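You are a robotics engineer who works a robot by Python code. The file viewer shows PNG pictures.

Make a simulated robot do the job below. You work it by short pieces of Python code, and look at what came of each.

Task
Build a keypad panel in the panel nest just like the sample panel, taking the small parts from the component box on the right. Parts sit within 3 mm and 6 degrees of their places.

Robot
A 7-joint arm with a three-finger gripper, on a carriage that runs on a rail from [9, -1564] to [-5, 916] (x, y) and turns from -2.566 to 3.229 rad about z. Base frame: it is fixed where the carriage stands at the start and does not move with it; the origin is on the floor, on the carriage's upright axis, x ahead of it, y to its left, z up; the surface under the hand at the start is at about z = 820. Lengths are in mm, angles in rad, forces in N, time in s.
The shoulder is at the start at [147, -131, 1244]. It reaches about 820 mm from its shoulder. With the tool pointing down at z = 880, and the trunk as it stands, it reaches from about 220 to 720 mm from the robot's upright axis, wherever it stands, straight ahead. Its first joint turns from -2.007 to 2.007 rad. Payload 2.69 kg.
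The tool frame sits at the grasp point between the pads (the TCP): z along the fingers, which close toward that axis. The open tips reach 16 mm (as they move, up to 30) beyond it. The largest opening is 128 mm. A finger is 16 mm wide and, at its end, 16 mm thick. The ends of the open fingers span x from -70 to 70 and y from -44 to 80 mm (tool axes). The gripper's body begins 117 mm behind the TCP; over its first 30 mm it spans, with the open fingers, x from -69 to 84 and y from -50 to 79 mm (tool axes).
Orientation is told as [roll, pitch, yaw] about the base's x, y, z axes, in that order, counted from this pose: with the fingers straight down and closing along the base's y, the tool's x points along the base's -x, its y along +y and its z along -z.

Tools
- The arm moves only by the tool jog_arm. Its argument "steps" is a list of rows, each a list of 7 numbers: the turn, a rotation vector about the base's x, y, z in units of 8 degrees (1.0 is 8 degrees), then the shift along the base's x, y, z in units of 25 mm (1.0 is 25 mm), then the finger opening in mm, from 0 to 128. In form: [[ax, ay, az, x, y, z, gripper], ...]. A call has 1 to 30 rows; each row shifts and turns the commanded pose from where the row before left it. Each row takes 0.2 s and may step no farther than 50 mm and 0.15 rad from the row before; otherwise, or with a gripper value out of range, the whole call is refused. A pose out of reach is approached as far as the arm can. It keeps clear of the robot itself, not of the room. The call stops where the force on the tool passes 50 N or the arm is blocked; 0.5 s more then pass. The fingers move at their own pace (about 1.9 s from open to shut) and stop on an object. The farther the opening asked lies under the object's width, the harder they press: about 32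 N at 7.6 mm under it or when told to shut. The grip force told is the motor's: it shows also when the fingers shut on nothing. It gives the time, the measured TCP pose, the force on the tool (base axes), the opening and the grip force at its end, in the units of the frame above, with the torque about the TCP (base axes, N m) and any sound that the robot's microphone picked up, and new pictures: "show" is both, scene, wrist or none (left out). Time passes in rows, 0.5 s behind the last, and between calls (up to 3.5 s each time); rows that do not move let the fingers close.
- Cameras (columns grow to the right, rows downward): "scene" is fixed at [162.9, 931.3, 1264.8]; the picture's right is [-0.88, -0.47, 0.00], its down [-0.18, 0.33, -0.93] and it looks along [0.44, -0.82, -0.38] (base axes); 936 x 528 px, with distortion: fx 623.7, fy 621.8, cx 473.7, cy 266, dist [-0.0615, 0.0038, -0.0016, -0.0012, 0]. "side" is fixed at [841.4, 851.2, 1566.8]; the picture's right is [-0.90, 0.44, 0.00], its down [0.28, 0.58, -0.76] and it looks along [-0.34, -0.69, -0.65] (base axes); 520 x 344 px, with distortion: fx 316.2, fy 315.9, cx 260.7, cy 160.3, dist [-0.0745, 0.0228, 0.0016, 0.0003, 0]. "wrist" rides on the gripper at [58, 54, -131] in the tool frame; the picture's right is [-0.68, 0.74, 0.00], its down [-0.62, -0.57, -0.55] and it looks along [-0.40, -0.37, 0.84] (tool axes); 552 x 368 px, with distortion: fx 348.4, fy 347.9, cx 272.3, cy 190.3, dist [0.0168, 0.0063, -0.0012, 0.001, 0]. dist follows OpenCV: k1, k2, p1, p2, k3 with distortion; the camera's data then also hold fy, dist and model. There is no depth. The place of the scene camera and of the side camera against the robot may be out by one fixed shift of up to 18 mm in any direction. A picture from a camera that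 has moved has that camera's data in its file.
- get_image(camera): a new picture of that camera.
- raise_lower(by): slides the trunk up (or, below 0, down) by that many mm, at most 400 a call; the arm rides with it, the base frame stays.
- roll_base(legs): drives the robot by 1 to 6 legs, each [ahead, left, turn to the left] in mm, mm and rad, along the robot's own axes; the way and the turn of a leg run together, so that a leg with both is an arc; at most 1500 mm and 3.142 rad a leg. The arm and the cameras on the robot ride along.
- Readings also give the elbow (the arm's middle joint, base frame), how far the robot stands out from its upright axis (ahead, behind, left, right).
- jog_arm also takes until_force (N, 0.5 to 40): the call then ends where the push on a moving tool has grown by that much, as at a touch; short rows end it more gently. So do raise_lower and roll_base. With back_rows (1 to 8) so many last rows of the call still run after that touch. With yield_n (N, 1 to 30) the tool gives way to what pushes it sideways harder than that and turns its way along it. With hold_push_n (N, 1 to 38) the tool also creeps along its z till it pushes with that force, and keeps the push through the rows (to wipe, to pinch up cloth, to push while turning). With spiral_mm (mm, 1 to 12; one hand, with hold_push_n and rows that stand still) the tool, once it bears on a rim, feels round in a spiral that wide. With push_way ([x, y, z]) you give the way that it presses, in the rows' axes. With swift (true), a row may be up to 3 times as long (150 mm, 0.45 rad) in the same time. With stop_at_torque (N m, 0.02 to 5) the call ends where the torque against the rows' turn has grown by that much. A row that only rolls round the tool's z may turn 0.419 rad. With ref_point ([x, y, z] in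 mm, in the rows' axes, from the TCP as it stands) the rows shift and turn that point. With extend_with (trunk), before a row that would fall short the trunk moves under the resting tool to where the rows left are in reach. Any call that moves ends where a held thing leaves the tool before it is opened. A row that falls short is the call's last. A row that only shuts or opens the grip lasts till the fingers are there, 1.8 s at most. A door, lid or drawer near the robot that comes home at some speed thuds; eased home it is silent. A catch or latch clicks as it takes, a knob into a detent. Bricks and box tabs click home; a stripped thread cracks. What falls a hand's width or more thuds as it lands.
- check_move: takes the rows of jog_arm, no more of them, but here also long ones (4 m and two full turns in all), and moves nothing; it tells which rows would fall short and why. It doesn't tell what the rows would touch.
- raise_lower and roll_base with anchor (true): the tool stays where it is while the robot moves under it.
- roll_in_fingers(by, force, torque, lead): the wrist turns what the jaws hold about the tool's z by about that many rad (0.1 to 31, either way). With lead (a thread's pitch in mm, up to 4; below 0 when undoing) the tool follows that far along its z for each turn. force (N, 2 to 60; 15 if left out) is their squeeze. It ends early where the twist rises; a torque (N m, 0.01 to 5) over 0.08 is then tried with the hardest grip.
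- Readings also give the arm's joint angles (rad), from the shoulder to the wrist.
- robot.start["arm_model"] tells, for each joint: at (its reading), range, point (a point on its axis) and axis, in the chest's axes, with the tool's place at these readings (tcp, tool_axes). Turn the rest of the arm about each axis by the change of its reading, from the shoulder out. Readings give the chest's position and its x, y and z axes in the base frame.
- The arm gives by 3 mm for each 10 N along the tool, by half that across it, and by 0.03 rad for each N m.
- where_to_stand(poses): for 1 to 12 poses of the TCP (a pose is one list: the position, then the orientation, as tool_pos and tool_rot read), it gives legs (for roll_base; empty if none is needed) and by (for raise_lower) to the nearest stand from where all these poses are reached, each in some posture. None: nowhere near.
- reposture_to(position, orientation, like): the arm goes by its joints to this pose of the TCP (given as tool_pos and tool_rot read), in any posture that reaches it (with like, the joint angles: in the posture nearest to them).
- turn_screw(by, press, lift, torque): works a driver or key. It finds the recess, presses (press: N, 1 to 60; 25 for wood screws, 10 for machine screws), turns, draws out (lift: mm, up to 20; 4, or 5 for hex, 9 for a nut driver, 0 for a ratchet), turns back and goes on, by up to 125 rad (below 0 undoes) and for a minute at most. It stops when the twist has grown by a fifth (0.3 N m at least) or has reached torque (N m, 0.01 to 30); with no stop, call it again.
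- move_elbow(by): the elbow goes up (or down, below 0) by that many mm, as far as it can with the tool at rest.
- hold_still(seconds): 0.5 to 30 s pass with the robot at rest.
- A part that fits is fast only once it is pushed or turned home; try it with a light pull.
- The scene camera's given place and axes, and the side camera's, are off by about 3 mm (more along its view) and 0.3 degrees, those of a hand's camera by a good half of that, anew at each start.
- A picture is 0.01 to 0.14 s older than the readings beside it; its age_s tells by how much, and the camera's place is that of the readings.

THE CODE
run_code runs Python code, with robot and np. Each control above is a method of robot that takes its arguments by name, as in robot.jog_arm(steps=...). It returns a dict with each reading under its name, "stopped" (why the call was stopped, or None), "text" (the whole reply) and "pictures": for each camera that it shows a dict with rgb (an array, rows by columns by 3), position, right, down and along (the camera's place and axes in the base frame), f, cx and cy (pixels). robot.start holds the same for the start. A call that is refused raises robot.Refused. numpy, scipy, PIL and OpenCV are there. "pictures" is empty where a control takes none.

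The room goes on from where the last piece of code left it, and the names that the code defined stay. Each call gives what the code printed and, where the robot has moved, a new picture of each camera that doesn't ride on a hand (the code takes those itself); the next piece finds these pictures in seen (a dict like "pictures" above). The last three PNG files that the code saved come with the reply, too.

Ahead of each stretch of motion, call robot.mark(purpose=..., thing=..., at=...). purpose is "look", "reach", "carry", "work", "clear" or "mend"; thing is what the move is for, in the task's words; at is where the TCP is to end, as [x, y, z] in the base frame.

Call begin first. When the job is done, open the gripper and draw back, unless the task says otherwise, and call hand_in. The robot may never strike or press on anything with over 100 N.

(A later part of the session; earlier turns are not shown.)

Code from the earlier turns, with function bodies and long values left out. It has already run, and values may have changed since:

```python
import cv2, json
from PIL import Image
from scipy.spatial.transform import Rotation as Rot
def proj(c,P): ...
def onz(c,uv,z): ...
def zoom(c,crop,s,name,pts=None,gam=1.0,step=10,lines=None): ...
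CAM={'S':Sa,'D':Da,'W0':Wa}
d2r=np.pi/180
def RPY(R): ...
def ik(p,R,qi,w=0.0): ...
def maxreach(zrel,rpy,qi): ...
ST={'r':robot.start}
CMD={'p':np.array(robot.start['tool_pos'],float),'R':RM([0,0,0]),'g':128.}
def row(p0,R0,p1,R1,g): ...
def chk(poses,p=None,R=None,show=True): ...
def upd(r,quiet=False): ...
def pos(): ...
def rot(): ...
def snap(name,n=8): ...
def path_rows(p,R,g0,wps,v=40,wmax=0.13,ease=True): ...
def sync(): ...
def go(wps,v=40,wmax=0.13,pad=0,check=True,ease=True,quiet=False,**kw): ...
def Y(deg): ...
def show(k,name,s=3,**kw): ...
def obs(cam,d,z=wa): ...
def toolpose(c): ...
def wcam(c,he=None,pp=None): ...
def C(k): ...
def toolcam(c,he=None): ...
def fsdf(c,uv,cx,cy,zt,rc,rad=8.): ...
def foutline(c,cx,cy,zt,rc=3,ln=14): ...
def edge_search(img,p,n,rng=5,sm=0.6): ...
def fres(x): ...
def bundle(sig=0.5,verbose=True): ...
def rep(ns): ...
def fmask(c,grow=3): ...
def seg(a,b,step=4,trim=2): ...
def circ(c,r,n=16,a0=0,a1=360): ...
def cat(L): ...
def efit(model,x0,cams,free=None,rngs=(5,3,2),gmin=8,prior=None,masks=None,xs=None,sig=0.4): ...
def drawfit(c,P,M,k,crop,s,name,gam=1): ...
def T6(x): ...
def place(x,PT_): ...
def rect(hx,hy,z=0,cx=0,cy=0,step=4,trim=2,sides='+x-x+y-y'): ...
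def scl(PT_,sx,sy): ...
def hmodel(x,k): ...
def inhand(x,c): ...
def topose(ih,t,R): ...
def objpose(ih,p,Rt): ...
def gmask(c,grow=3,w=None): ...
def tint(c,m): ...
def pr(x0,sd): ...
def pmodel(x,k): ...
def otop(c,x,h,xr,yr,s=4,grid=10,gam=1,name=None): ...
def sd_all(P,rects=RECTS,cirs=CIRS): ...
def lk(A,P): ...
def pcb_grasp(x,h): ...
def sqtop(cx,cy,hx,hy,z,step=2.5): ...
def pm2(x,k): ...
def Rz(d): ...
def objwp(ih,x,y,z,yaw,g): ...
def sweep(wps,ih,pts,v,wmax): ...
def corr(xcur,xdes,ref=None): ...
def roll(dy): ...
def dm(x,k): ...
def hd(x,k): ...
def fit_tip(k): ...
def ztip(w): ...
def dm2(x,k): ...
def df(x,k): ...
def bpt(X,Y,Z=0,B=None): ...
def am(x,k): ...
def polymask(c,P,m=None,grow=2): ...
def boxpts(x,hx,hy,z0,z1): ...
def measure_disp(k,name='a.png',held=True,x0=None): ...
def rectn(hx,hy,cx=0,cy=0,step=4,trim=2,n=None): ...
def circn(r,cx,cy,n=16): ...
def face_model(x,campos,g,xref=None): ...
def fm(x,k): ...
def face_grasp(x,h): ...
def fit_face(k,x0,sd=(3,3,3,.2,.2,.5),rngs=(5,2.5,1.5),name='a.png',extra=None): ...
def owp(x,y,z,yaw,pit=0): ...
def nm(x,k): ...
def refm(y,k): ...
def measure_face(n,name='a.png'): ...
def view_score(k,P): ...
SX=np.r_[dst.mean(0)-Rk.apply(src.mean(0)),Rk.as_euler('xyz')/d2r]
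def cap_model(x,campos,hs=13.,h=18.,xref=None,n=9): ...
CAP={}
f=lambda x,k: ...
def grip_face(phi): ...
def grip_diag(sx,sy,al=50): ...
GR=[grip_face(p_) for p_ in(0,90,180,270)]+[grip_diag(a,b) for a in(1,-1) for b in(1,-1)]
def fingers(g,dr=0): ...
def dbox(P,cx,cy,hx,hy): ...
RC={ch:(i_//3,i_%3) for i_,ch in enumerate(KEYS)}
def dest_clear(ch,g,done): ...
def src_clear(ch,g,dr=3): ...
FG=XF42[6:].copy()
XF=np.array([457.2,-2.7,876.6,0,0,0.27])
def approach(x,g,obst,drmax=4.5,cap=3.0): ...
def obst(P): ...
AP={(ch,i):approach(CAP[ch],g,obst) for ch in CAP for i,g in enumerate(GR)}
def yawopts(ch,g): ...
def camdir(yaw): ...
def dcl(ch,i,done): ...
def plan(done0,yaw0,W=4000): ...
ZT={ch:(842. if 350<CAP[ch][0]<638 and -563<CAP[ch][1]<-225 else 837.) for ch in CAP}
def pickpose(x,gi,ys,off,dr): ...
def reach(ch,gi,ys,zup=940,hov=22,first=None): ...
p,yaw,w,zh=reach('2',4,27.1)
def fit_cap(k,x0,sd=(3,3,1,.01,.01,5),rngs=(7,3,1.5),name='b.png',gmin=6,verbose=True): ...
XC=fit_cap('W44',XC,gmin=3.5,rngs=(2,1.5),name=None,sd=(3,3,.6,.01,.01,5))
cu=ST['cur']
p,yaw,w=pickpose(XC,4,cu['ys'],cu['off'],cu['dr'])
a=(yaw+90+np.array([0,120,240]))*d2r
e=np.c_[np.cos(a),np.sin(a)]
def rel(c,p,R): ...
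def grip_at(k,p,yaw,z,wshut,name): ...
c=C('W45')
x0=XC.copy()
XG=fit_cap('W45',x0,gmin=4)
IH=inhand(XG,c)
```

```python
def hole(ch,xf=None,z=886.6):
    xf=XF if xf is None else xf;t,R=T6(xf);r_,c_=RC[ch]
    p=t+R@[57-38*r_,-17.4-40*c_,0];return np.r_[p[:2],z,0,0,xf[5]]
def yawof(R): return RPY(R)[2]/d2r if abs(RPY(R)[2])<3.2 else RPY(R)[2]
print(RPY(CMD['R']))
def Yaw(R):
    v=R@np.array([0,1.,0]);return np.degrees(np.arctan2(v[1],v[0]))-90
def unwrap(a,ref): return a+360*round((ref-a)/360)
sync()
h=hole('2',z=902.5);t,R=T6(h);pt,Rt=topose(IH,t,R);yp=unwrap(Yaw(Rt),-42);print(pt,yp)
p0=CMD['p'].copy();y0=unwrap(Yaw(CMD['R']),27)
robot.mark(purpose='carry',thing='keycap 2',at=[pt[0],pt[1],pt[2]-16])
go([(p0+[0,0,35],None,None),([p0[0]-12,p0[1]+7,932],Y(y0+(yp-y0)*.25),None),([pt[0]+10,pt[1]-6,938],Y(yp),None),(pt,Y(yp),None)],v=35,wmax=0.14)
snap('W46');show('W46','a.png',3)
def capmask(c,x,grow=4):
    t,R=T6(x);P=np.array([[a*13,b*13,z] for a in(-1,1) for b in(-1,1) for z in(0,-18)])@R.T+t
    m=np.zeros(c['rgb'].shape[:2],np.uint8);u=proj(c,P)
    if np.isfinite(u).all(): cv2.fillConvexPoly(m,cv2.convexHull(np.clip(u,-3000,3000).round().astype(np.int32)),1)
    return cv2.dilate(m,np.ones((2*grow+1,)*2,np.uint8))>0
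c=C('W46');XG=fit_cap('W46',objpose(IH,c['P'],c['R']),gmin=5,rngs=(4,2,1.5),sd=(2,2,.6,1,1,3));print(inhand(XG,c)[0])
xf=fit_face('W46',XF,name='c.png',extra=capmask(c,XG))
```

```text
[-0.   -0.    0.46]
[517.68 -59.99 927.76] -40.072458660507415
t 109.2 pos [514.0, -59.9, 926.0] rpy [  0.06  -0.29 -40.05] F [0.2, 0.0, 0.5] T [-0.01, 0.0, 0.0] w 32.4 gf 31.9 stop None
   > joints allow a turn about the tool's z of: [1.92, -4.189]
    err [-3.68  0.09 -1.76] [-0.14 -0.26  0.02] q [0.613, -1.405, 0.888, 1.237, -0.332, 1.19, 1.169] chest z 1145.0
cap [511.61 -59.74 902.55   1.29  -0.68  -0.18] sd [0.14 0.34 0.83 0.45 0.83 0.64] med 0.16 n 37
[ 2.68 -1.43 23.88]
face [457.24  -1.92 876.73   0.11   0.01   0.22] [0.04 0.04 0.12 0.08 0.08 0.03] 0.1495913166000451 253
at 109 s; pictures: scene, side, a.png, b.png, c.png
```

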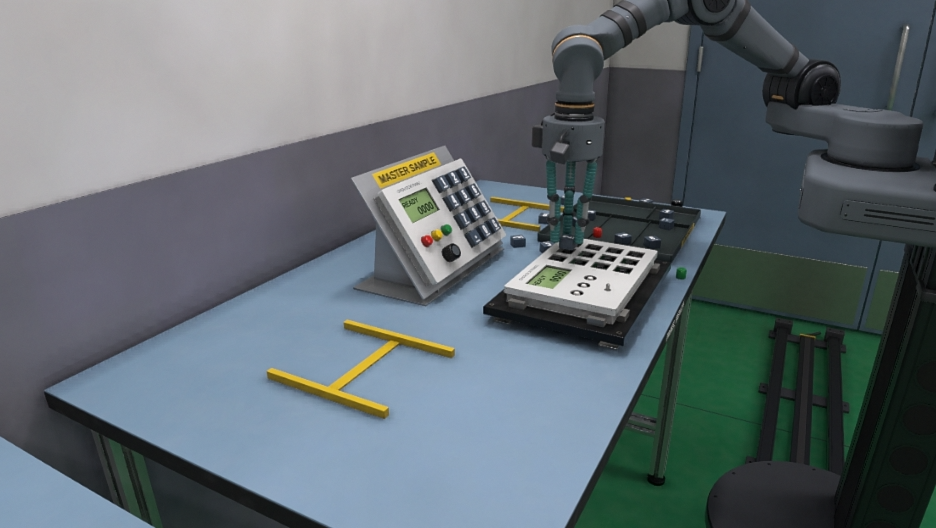

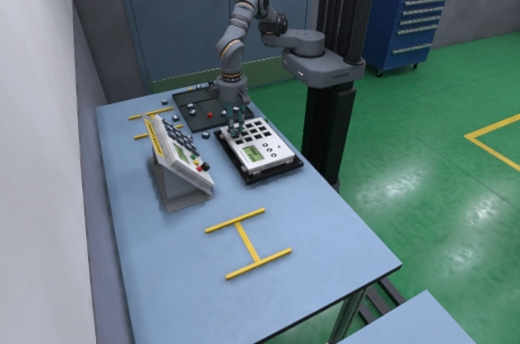

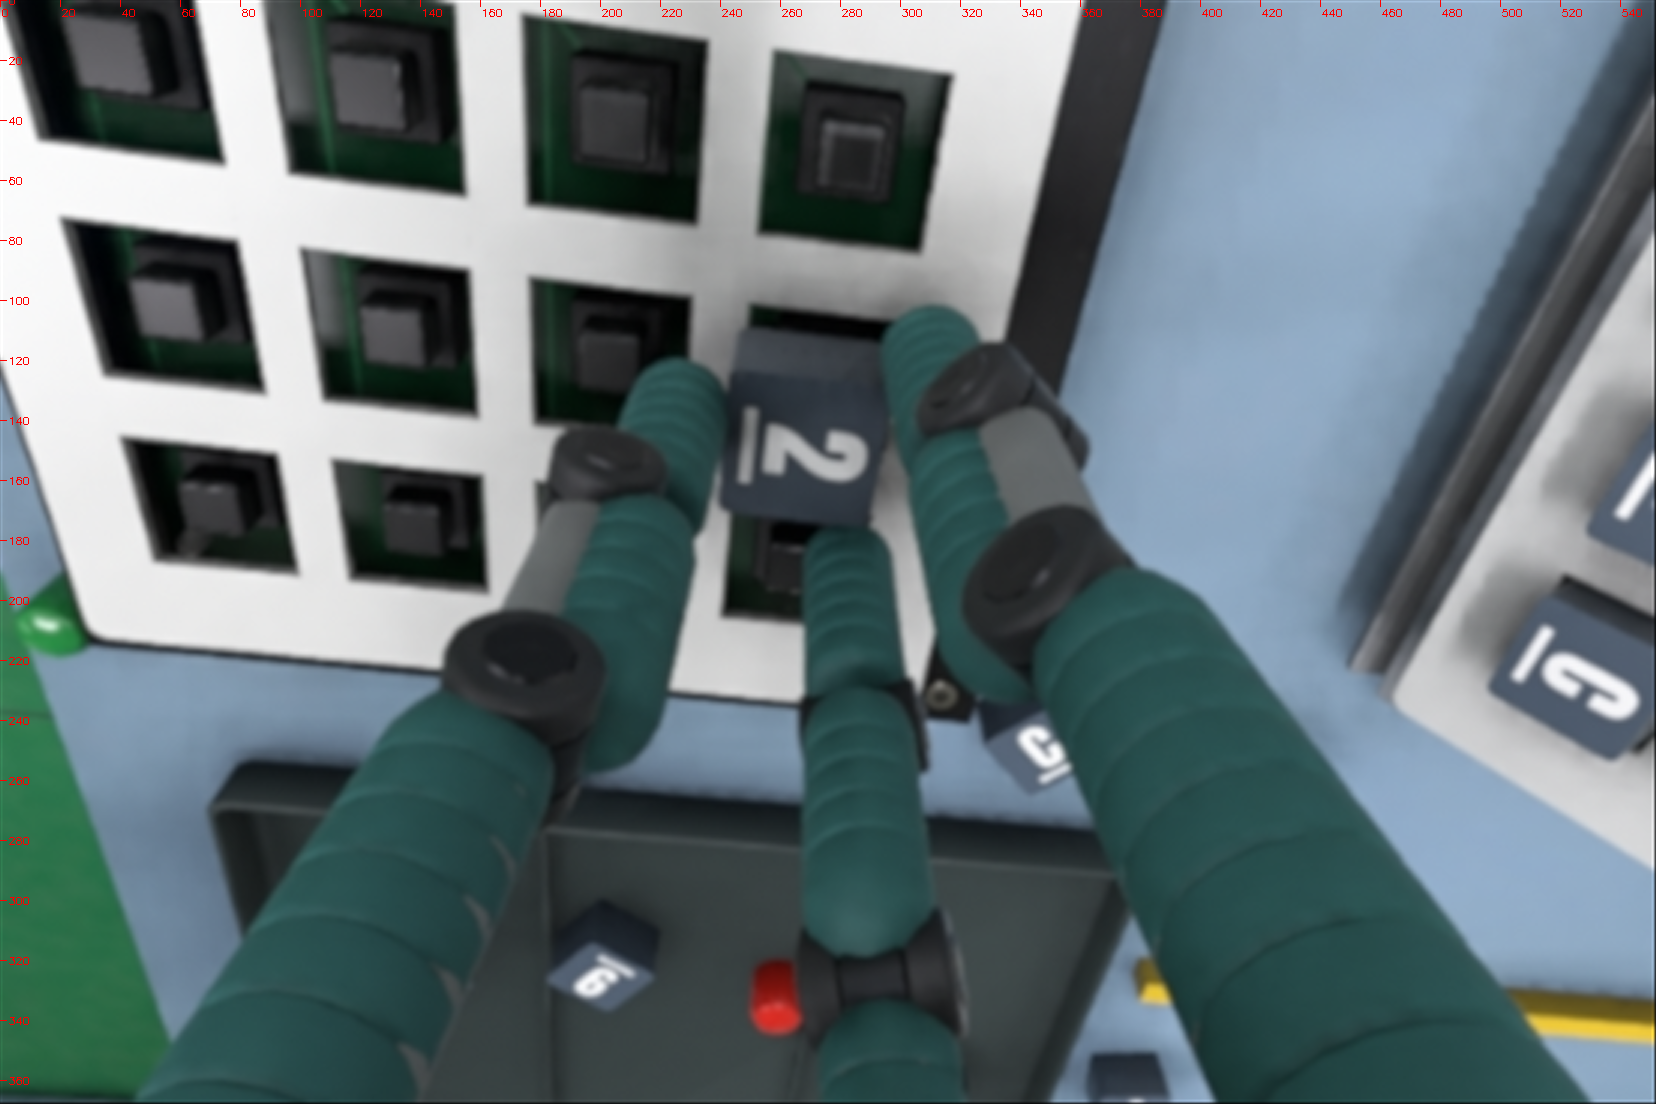

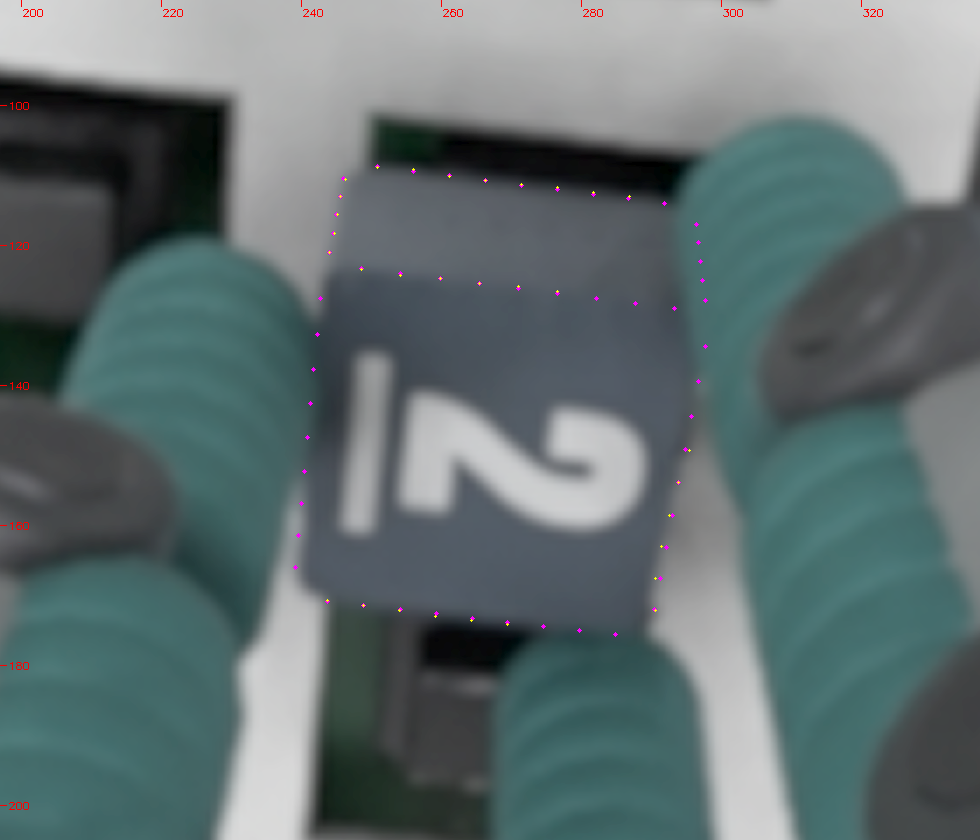

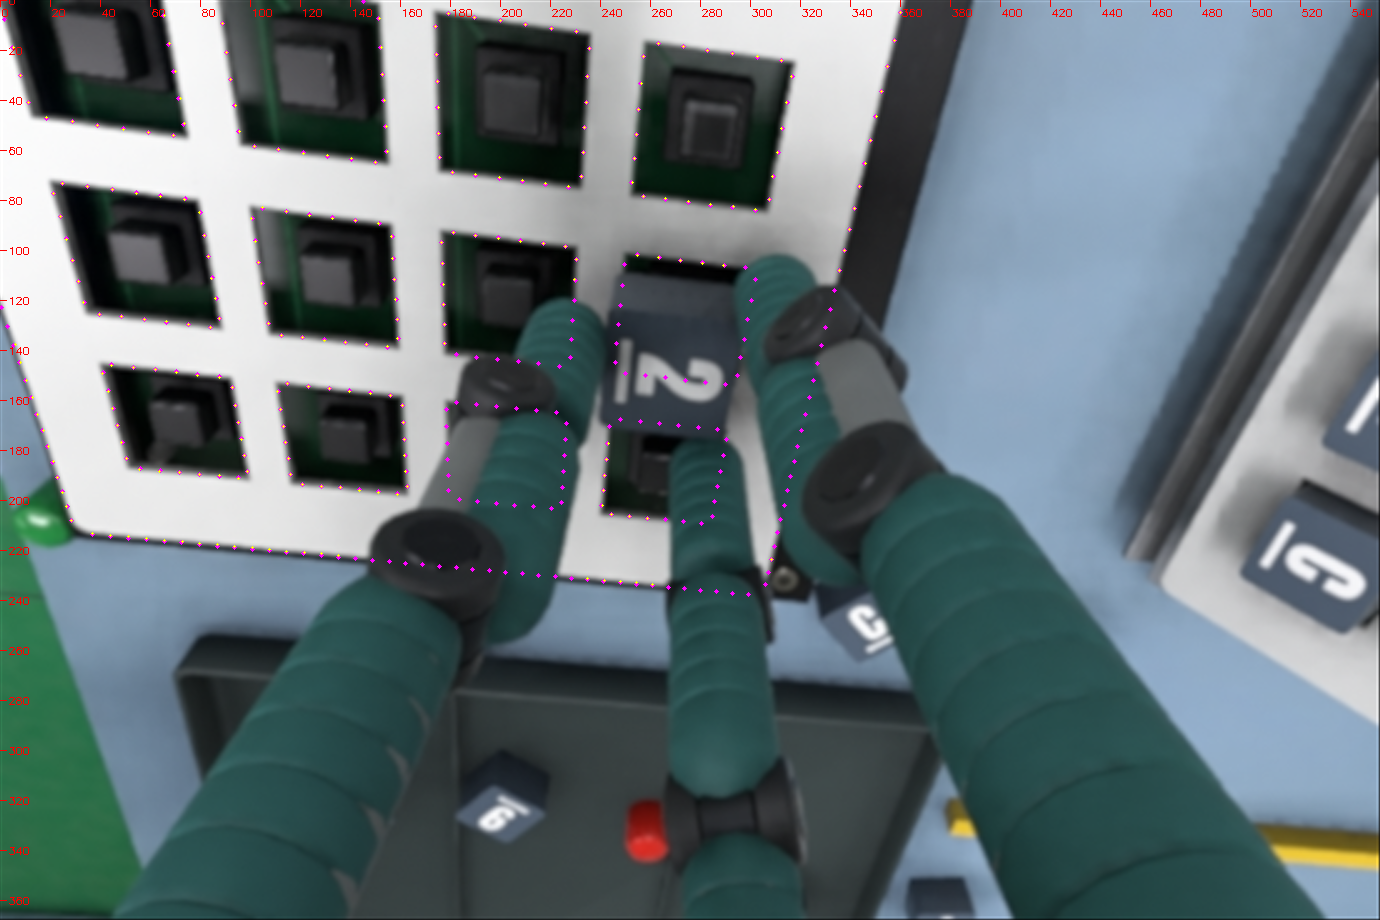

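```python
x0=objpose((np.array([2.6,-1.6,24.5]),IH[1]),c['P'],c['R']);XG=fit_cap('W46',x0,gmin=4,rngs=(2,1.5),sd=(2,2,.15,.6,.6,3),name=None)
IH=inhand(XG,c);t,R=T6(XG);print('bottom',t+R@[0,0,-18],'hole',hole('2',xf))
def aim(XG,xf,ch,ztop,tilt=0.5):
    """commanded pose that puts the held cap's foot over its hole"""
    t,R=T6(XG);h=hole(ch,xf,ztop+xf[2]-876.6);xd=h.copy();xd[3:5]=XG[3:5]*(1-tilt)
    t1,R1=T6(xd);xd[:2]-=(R1@[0,0,-14])[:2]
    return corr(XG,xd)
p1,R1=aim(XG,xf,'2',898.5);print(p1-CMD['p'])
robot.mark(purpose='carry',thing='keycap 2',at=(p1-[0,0,12]).tolist())
r=go([(p1,R1,None),(p1-[0,0,12],R1,None)],v=2,ease=False,until_force=3)
print(r['text'])
snap('W47');c=C('W47');XG2=fit_cap('W47',objpose(IH,c['P'],c['R']),gmin=4,rngs=(2,1.5),sd=(2,2,.3,.6,.6,3));print(inhand(XG2,c)[0],IH[0])
xf2=fit_face('W47',xf,name='c.png',extra=capmask(c,XG2));print(hole('2',xf2))
```

```text
cap [511.65 -59.98 901.96   1.27  -0.5   -0.04] sd [0.1  0.1  0.16 0.44 0.54 0.49] med 0.18 n 37
bottom [511.81 -59.57 883.97] hole [514.46 -59.1  886.6    0.     0.     0.22]
[ 2.86  1.04 -3.36]
t 111.3 pos [519.2, -59.3, 917.8] rpy [ -0.57  -0.52 -40.11] F [-0.1, 0.4, 0.3] T [-0.01, -0.04, -0.02] w 32.4 gf 32.2 stop stopped in row 8: the force on the tool changed by as much as was asked; the commanded pose now lies on the row's line, as far along as the tool got
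   > joints allow a turn about the tool's z of: [1.92, -4.189]
   > stopped in row 8: the force on the tool changed by as much as was asked; the commanded pose now lies on the row's line, as far along as the tool got
clock: 111.3
tool_pos: [519.2, -59.3, 917.8]
tool_rot: [-0.01, -0.009, -0.7]
force: [-0.1, 0.4, 0.3]
ft_torque: [-0.01, -0.04, -0.02]
width: 32.4
grasp_force: 32.2
joint angles: [0.586, -1.377, 0.916, 1.218, -0.339, 1.194, 1.168]
elbow: [368.5, -206.2, 1291.1]
joints allow a turn about the tool's z of: [1.92, -4.189]
trunk travel left (down, up): [-762.0, 228.0]
robot x, y, heading: [-0.5, -300.9, -0.004]
stands out: [591.0, 218.0, 1426.0, 1475.0]
chest position: [1.3, -300.1, 1145.0]
chest axes: [[1.0, 0.0003, 0.0001], [-0.0003, 1.0, 0.0], [-0.0001, 0.0, 1.0]]
stopped in row 8: the force on the tool changed by as much as was asked; the commanded pose now lies on the row's line, as far along as the tool got
cap [516.29 -59.69 893.82   1.84  -0.3    0.53] sd [0.1  0.26 0.59 0.42 0.55 0.52] med 0.09 n 38
[ 2.93 -1.51 24.01] [ 2.5  -1.59 24.47]
face [458.36  -2.65 876.59  -0.07  -0.01   0.17] [0.04 0.04 0.13 0.08 0.07 0.03] 0.10741904124923243 221
[515.54 -59.88 886.6    0.     0.     0.17]
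at 111 s; pictures: scene, side, b.png, c.png
```

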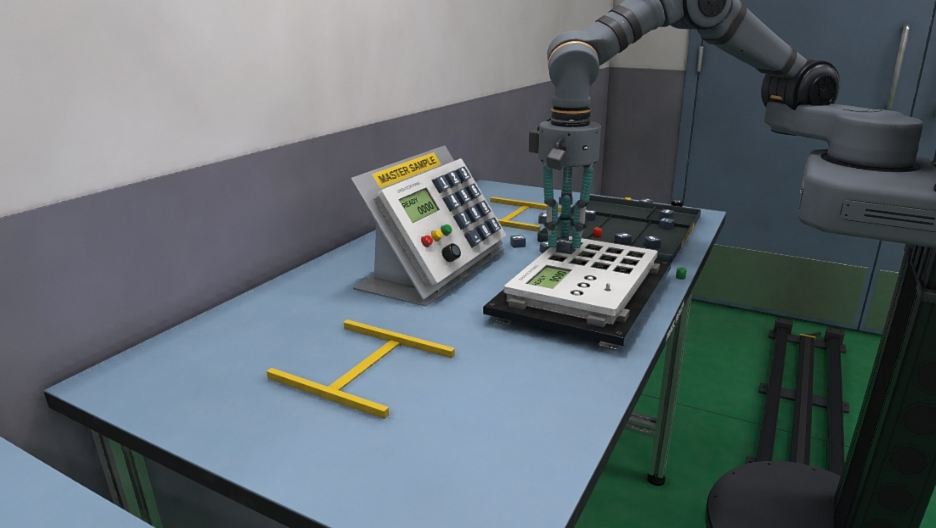

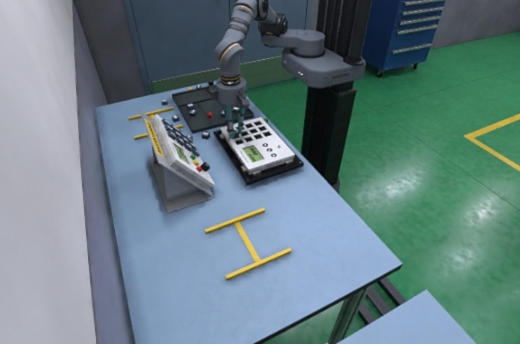

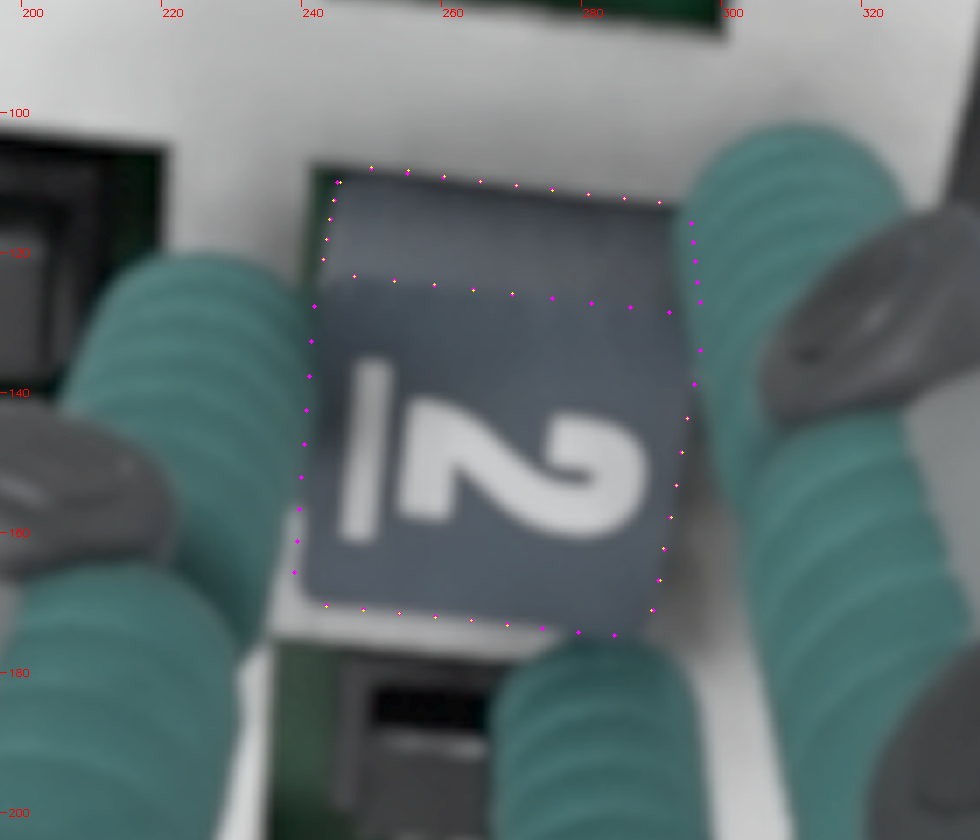

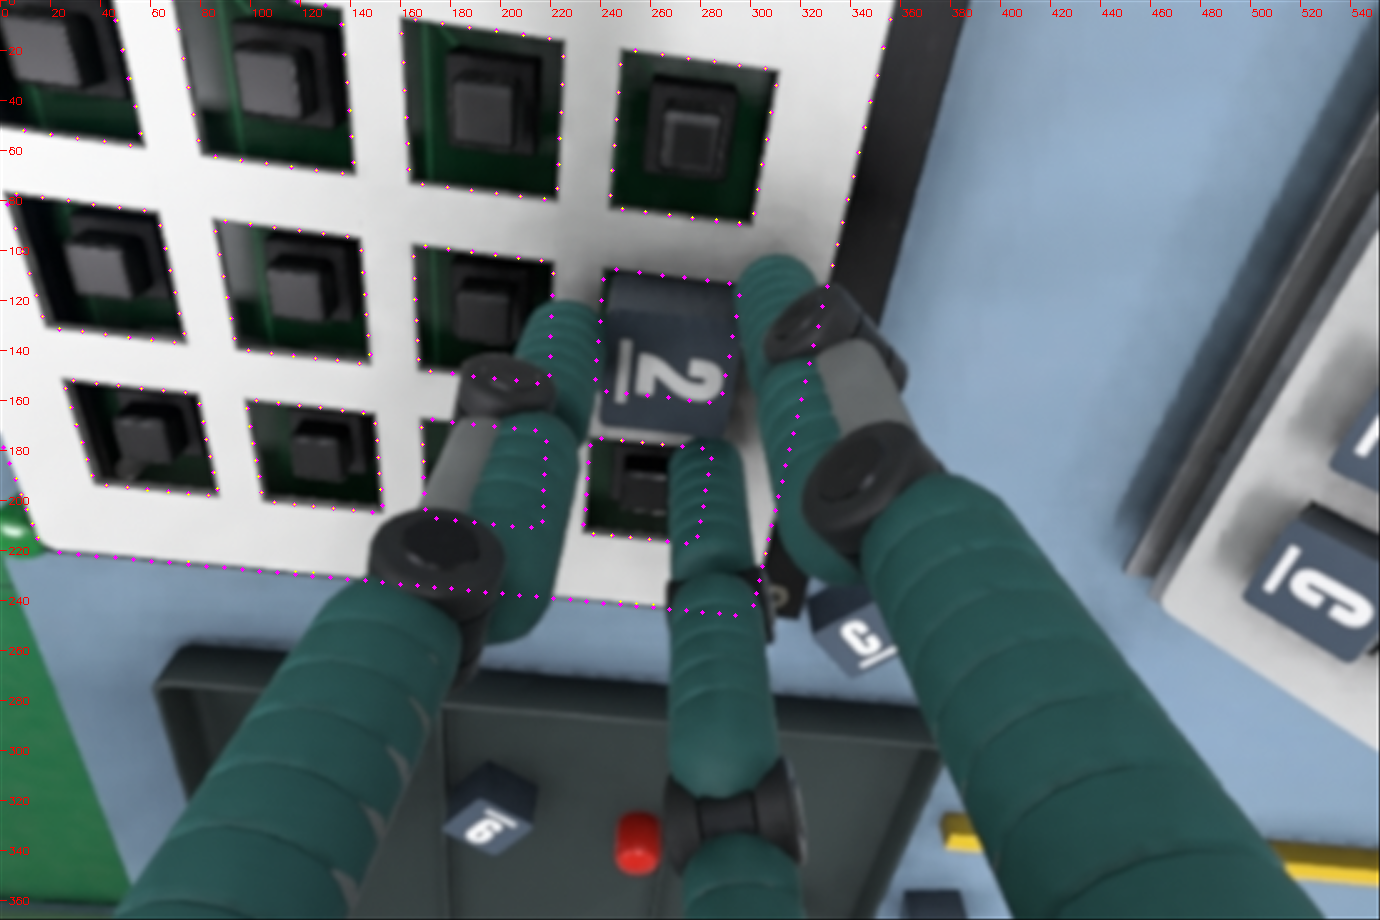

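```python
p1,R1=aim(XG2,xf2,'2',893.8);print(p1-CMD['p'],Rot.from_matrix(R1@CMD['R'].T).as_rotvec()/d2r)
p1[2]=CMD['p'][2]
robot.mark(purpose='work',thing='keycap 2',at=(p1-[0,0,7]).tolist())
r=go([(p1,R1,None),(p1-[0,0,12],R1,None)],v=2,ease=False,until_force=14,pad=0)
snap('W48');c=C('W48');XG3=fit_cap('W48',objpose(IH,c['P'],c['R']),gmin=4,rngs=(3,2,1.5),sd=(2,2,1,.6,.6,3));print(inhand(XG3,c)[0],IH[0])
xf3=fit_face('W48',xf,name='c.png',extra=capmask(c,XG3));print(hole('2',xf3))
```

```text
[-0.72 -0.04 -0.05] [-0.92  0.14 -0.36]
t 113.0 pos [519.8, -61.0, 912.5] rpy [ -0.97  -0.69 -40.16] F [-0.2, -1.3, 13.2] T [0.0, 0.14, 0.0] w 32.4 gf 31.7 stop None
   > joints allow a turn about the tool's z of: [1.92, -4.189]
   > heard: snap
    err [ 1.32 -1.66  6.7 ] [ 0.5  -0.02  0.29] q [0.576, -1.365, 0.934, 1.211, -0.34, 1.19, 1.171] chest z 1144.9
cap [516.97 -61.45 887.23   0.87   0.07   1.76] sd [0.11 0.44 0.84 0.96 0.63 0.67] med 0.19 n 29
[ 2.77 -1.66 24.52] [ 2.5  -1.59 24.47]
face [459.21  -3.77 876.62   0.09   0.04   0.19] [0.04 0.04 0.12 0.07 0.07 0.03] 0.12247243221841858 222
[516.4  -60.98 886.6    0.     0.     0.19]
at 113 s; pictures: scene, side, b.png, c.png
```

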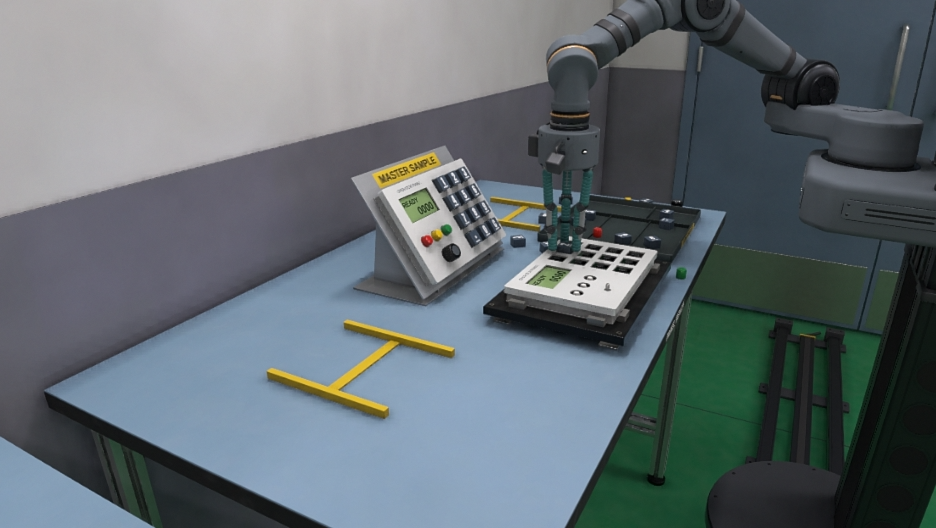

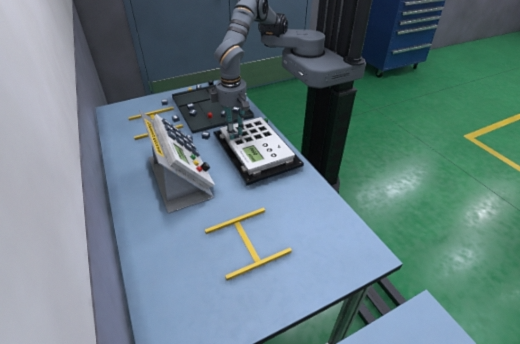

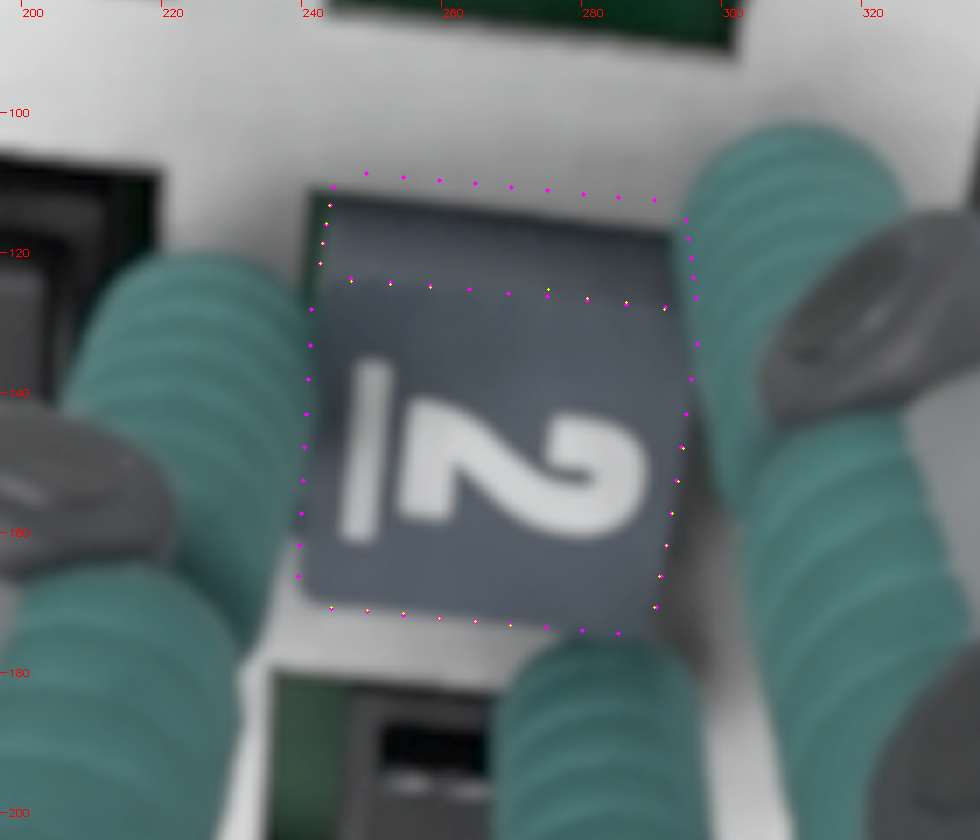

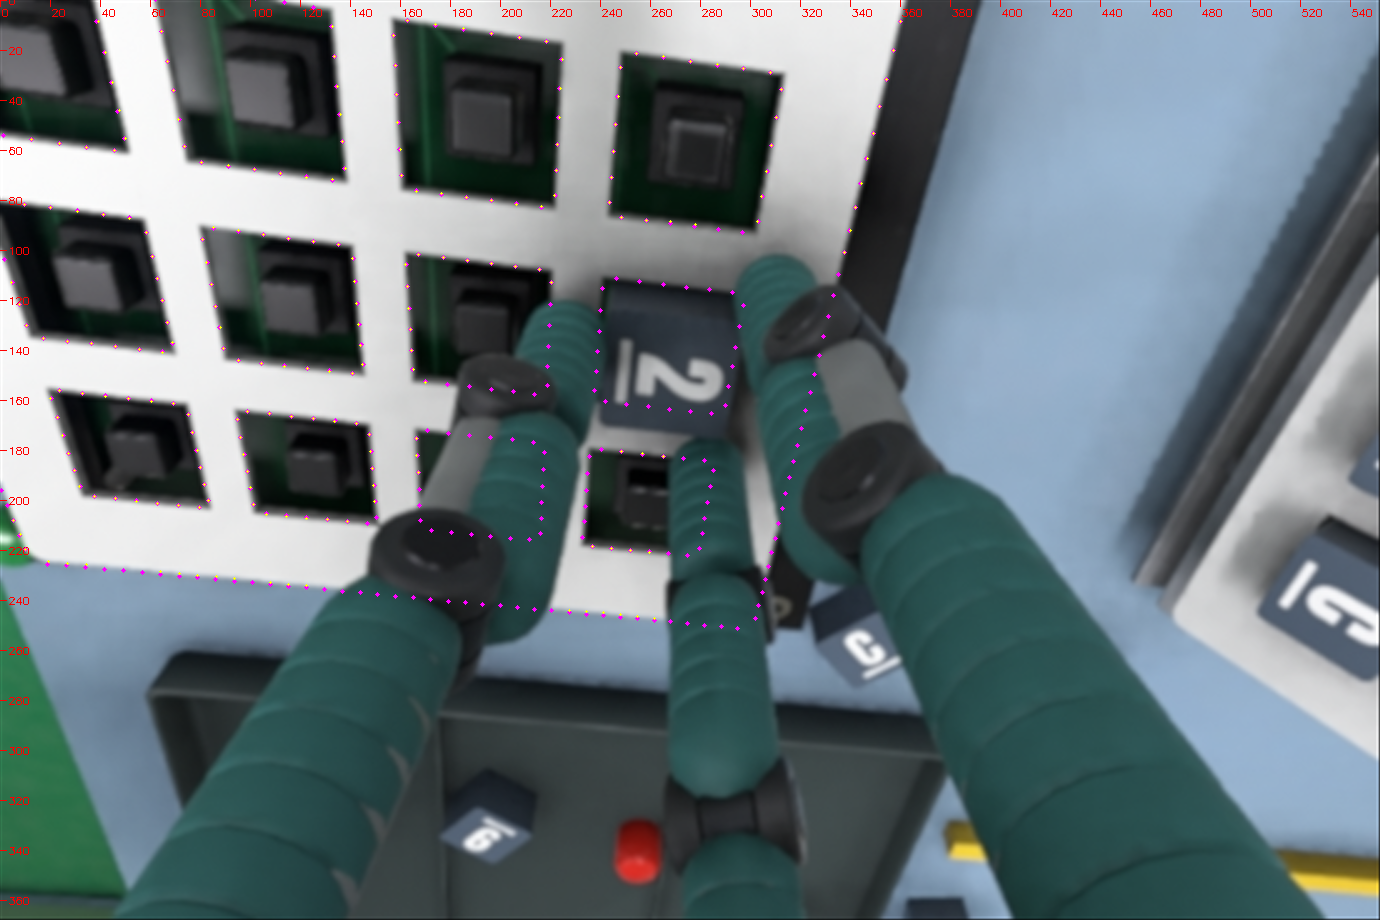

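```python
robot.mark(purpose='work',thing='keycap 2',at=pos().tolist())
r=go([(CMD['p']+[0,0,7.3],None,None)],v=4,ease=False,pad=2)
snap('W49');c=C('W49');XG4=fit_cap('W49',objpose(IH,c['P'],c['R']),gmin=4,rngs=(3,2,1.5),sd=(2,2,1,.6,.6,3),name=None);print(inhand(XG4,c)[0],IH[0])
xf4=fit_face('W49',xf,name=None,extra=capmask(c,XG4));print(hole('2',xf4),'tcp over face',c['P'][2]-xf4[2],C('W48')['P'][2]-xf3[2],C('W47')['P'][2]-xf2[2])
```

```text
t 113.9 pos [519.6, -60.5, 912.2] rpy [ -1.03  -0.74 -40.16] F [-0.8, 0.5, -1.3] T [0.04, -0.04, -0.01] w 32.4 gf 32.0 stop None
   > mean force: [-0.46, 0.04, -1.52]
   > joints allow a turn about the tool's z of: [1.92, -4.189]
    err [ 1.12 -1.16 -0.9 ] [ 0.42 -0.02  0.29] q [0.576, -1.368, 0.925, 1.218, -0.344, 1.194, 1.171] chest z 1144.2
cap [516.95 -62.7  884.69  -1.2   -0.11   0.42] sd [0.13 0.33 0.64 0.54 0.59 0.57] med 0.08 n 33
[ 0.96 -2.8  28.35] [ 2.5  -1.59 24.47]
face [458.55  -2.98 876.07  -0.01   0.04   0.21] [0.04 0.04 0.12 0.08 0.07 0.03] 0.12343417456858177 222
[515.76 -60.17 886.6    0.     0.     0.21] tcp over face 36.92604262391103 35.12575493181316 41.252793346156636
at 114 s; pictures: scene, side
```

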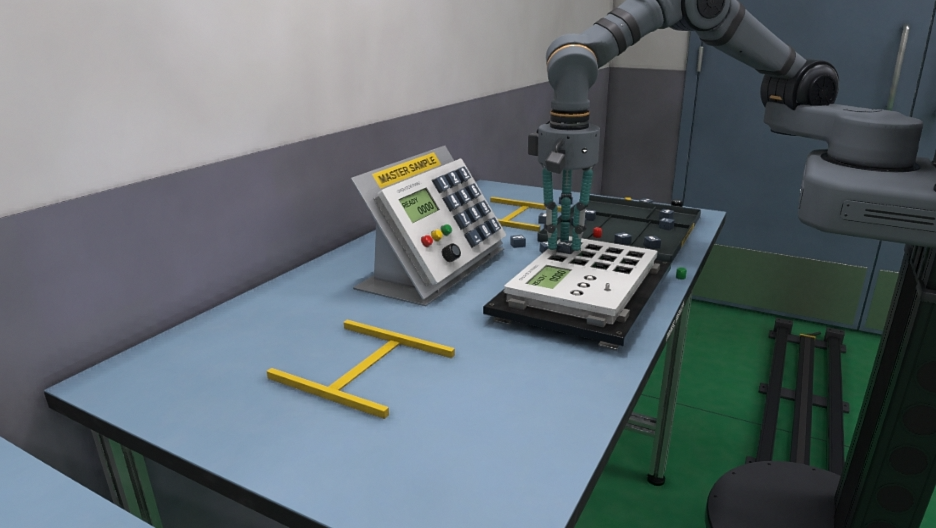

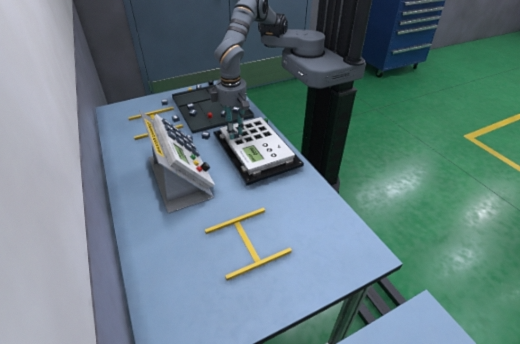

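```python
ims=[zoom(CAM[k],(205,85,335,200),5,None,gam=0.7) for k in('W47','W48','W49')]
Image.fromarray(np.hstack(ims)).save('a.png')
```

```text
at 114 s; pictures: a.png
```

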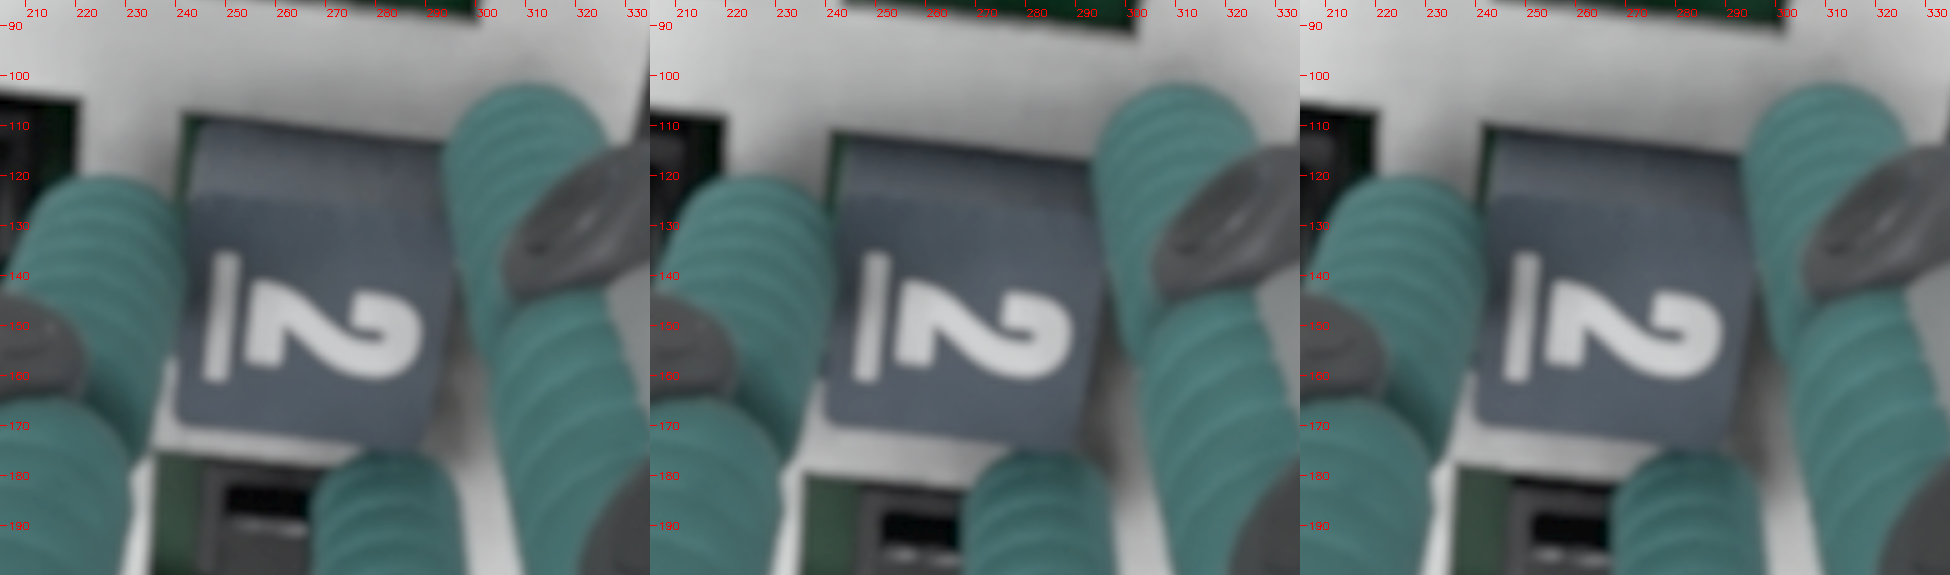

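```python
def occl(P,cl,boxes,eps=0.3):
    """P, cl in the panel frame; True where the sight line passes a box (lo,hi)"""
    o=np.zeros(len(P),bool);D=cl-P
    with np.errstate(divide='ignore',invalid='ignore'):
        for lo,hi in boxes:
            t0=(np.array(lo)+eps*0-P)/D;t1=(np.array(hi)-P)/D
            a=np.nanmax(np.minimum(t0,t1),1);b=np.nanmin(np.maximum(t0,t1),1)
            o|=(b>np.maximum(a,0.004))&(a<1)
    return o
def kxy(ch): return 57-38*RC[ch][0],FG[11]-40*RC[ch][1]
def panel_model(x,campos,xref,caps,H,Href,tops=True):
    hx,hy,wx,wy,lr,kh,th,sk,wX,wY,lY,kY=FG
    t,R=T6(xref);cl=R.T@(np.asarray(campos)-t)
    boxes=[((kxy(ch)[0]-13.3,kxy(ch)[1]-13.3,0),(kxy(ch)[0]+13.3,kxy(ch)[1]+13.3,Href+.3)) for ch in caps]
    L=[rectn(hx,hy,n=(40,60),trim=6)[:2],rectn(wx,wy,wX,wY,n=(14,28))[:2]]+[rectn(kh,kh,*kxy(ch),n=(7,7),trim=2.5)[:2] for ch in RC]
    P,T=cat(L);P=P.copy();P[occl(P,cl,boxes)]=np.nan;L=[(P,T)]
    if tops:
        for ch in caps:
            P,T,N=rectn(13,13,*kxy(ch),n=(7,7),trim=2.5);P[:,2]=H[ch] if isinstance(H,dict) else H;L.append((P,T))
    return place(x,cat(L))
ims=[]
for k in('W44','W45'):
    c=C(k);x0=np.r_[SX[:6],10]
    f=lambda x,kk:panel_model(x,c['position'],x0,list(RC),x[6],10)
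    ims.append(drawfit(c,f(x0,k)[0],None,k,(230,170,552,368),4,None))
Image.fromarray(np.vstack(ims)).save('a.png')
for k in CAM:
    if k[0]=='W':
        c=C(k);u=proj(c,place(SX,(np.array([[*kxy(ch),10] for ch in RC]),np.zeros((12,3))))[0]);m=gmask(c,2)
        ok=np.isfinite(u).all(1)&(u[:,0]>10)&(u[:,0]<540)&(u[:,1]>10)&(u[:,1]<358);n=sum(not m[int(b),int(a)] for a,b in u[ok])
        if n>=3: print(k,n,np.round(c['position']))
```

```text
W1 3 [ 294.  -48. 1224.]
W22 4 [ 430.   62. 1101.]
at 114 s; pictures: a.png
```

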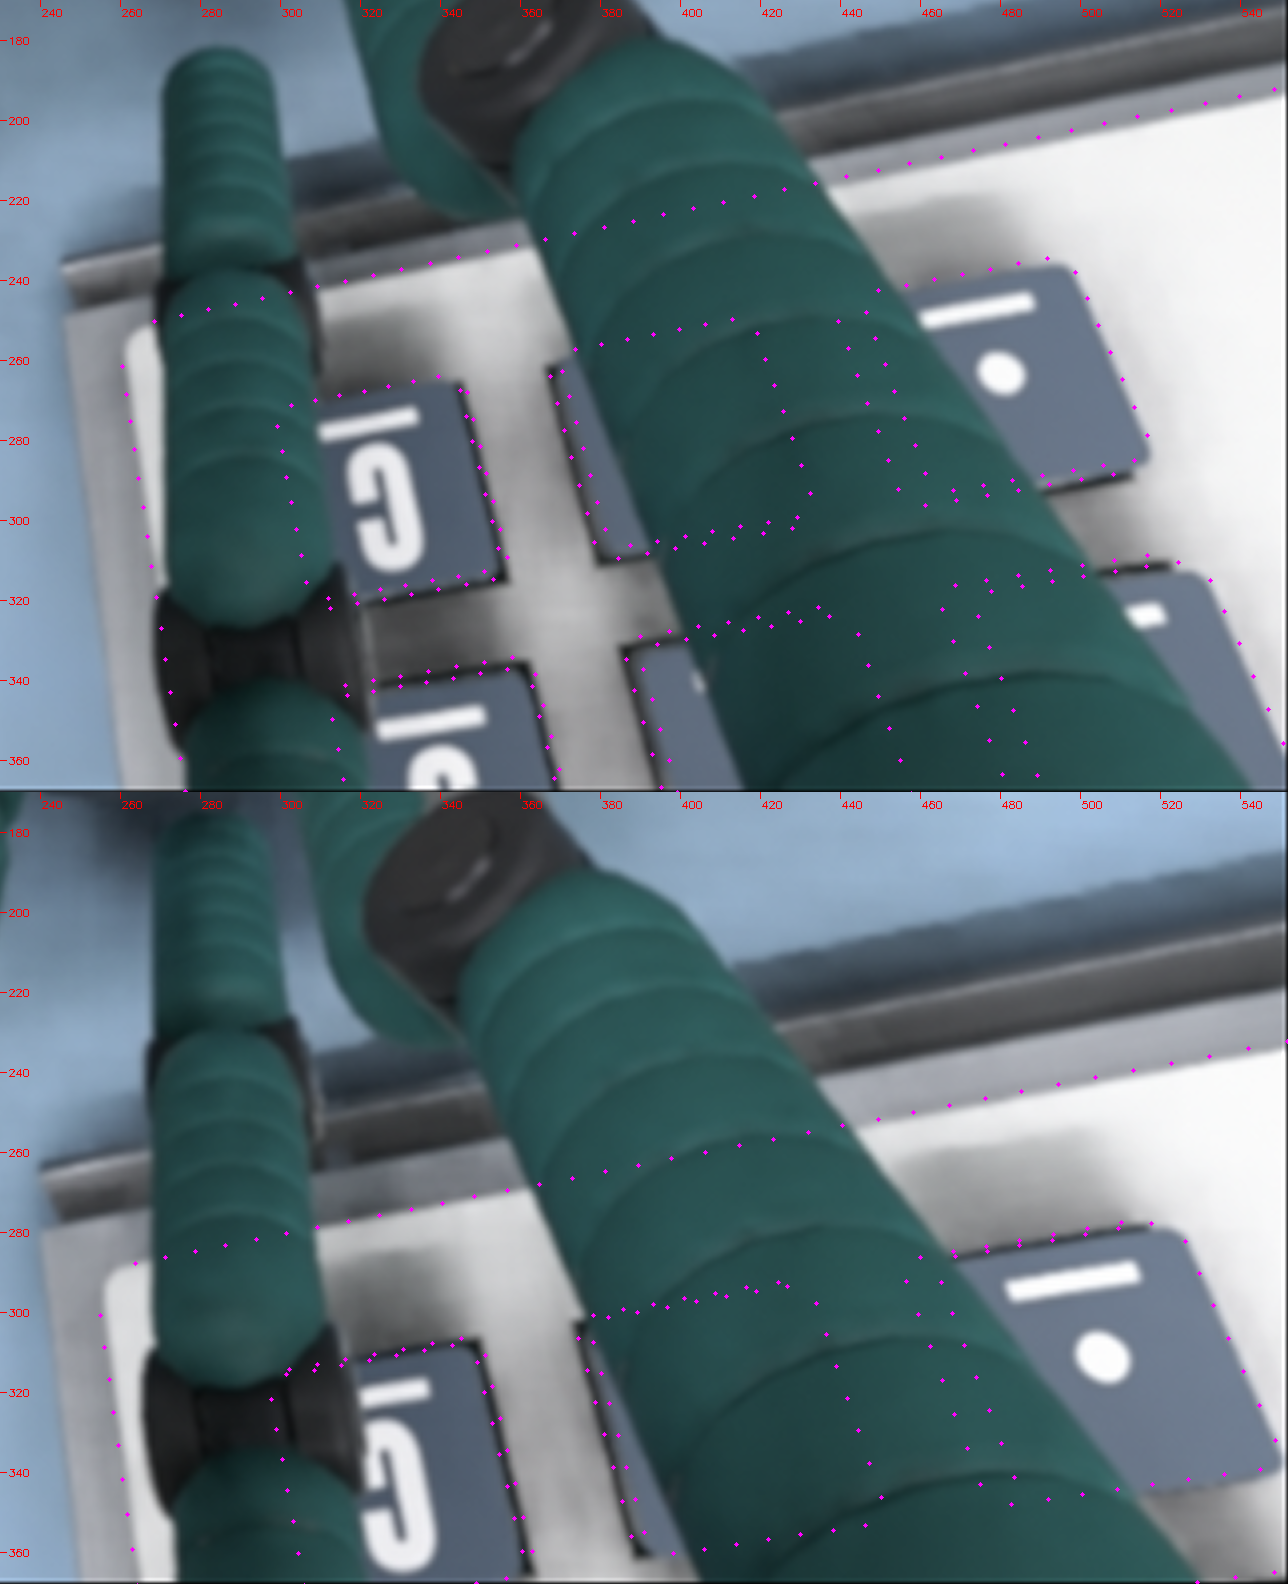

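```python
for k in('W44','W45','W22'):
    c=C(k);x0=np.r_[SX[:6],10]
    f=lambda x,kk:panel_model(x,c['position'],x0,list(RC),x[6],10)
    x,i=efit(f,x0,{k:c},rngs=(2.5,1.5,1.2),masks={k:gmask(c,3)},gmin=8,prior=pr(x0,[3,3,3,1,1,1,5]));print(k,x,i['sd'],i['med'],i['n'])
    if k=='W45': drawfit(c,f(x,k)[0],i['M'],k,(420,220,552,368),8,'a.png')
show('W49','b.png',3)
```

```text
W44 [714.87  -0.55 930.93   1.06 -55.66   0.14  10.71] [0.77 0.11 0.66 0.42 0.37 0.15 0.71] 0.10732477085932168 76
W45 [715.98  -0.43 929.13  -0.46 -56.87   0.34  13.97] [1.3  0.09 0.99 0.43 0.56 0.13 1.06] 0.12619602578380976 62
W22 [712.77  -0.06 932.27   0.21 -55.28   0.51  10.16] [0.56 0.17 0.45 0.32 0.28 0.14 0.26] 0.10775835931687815 202
at 114 s; pictures: a.png, b.png
```

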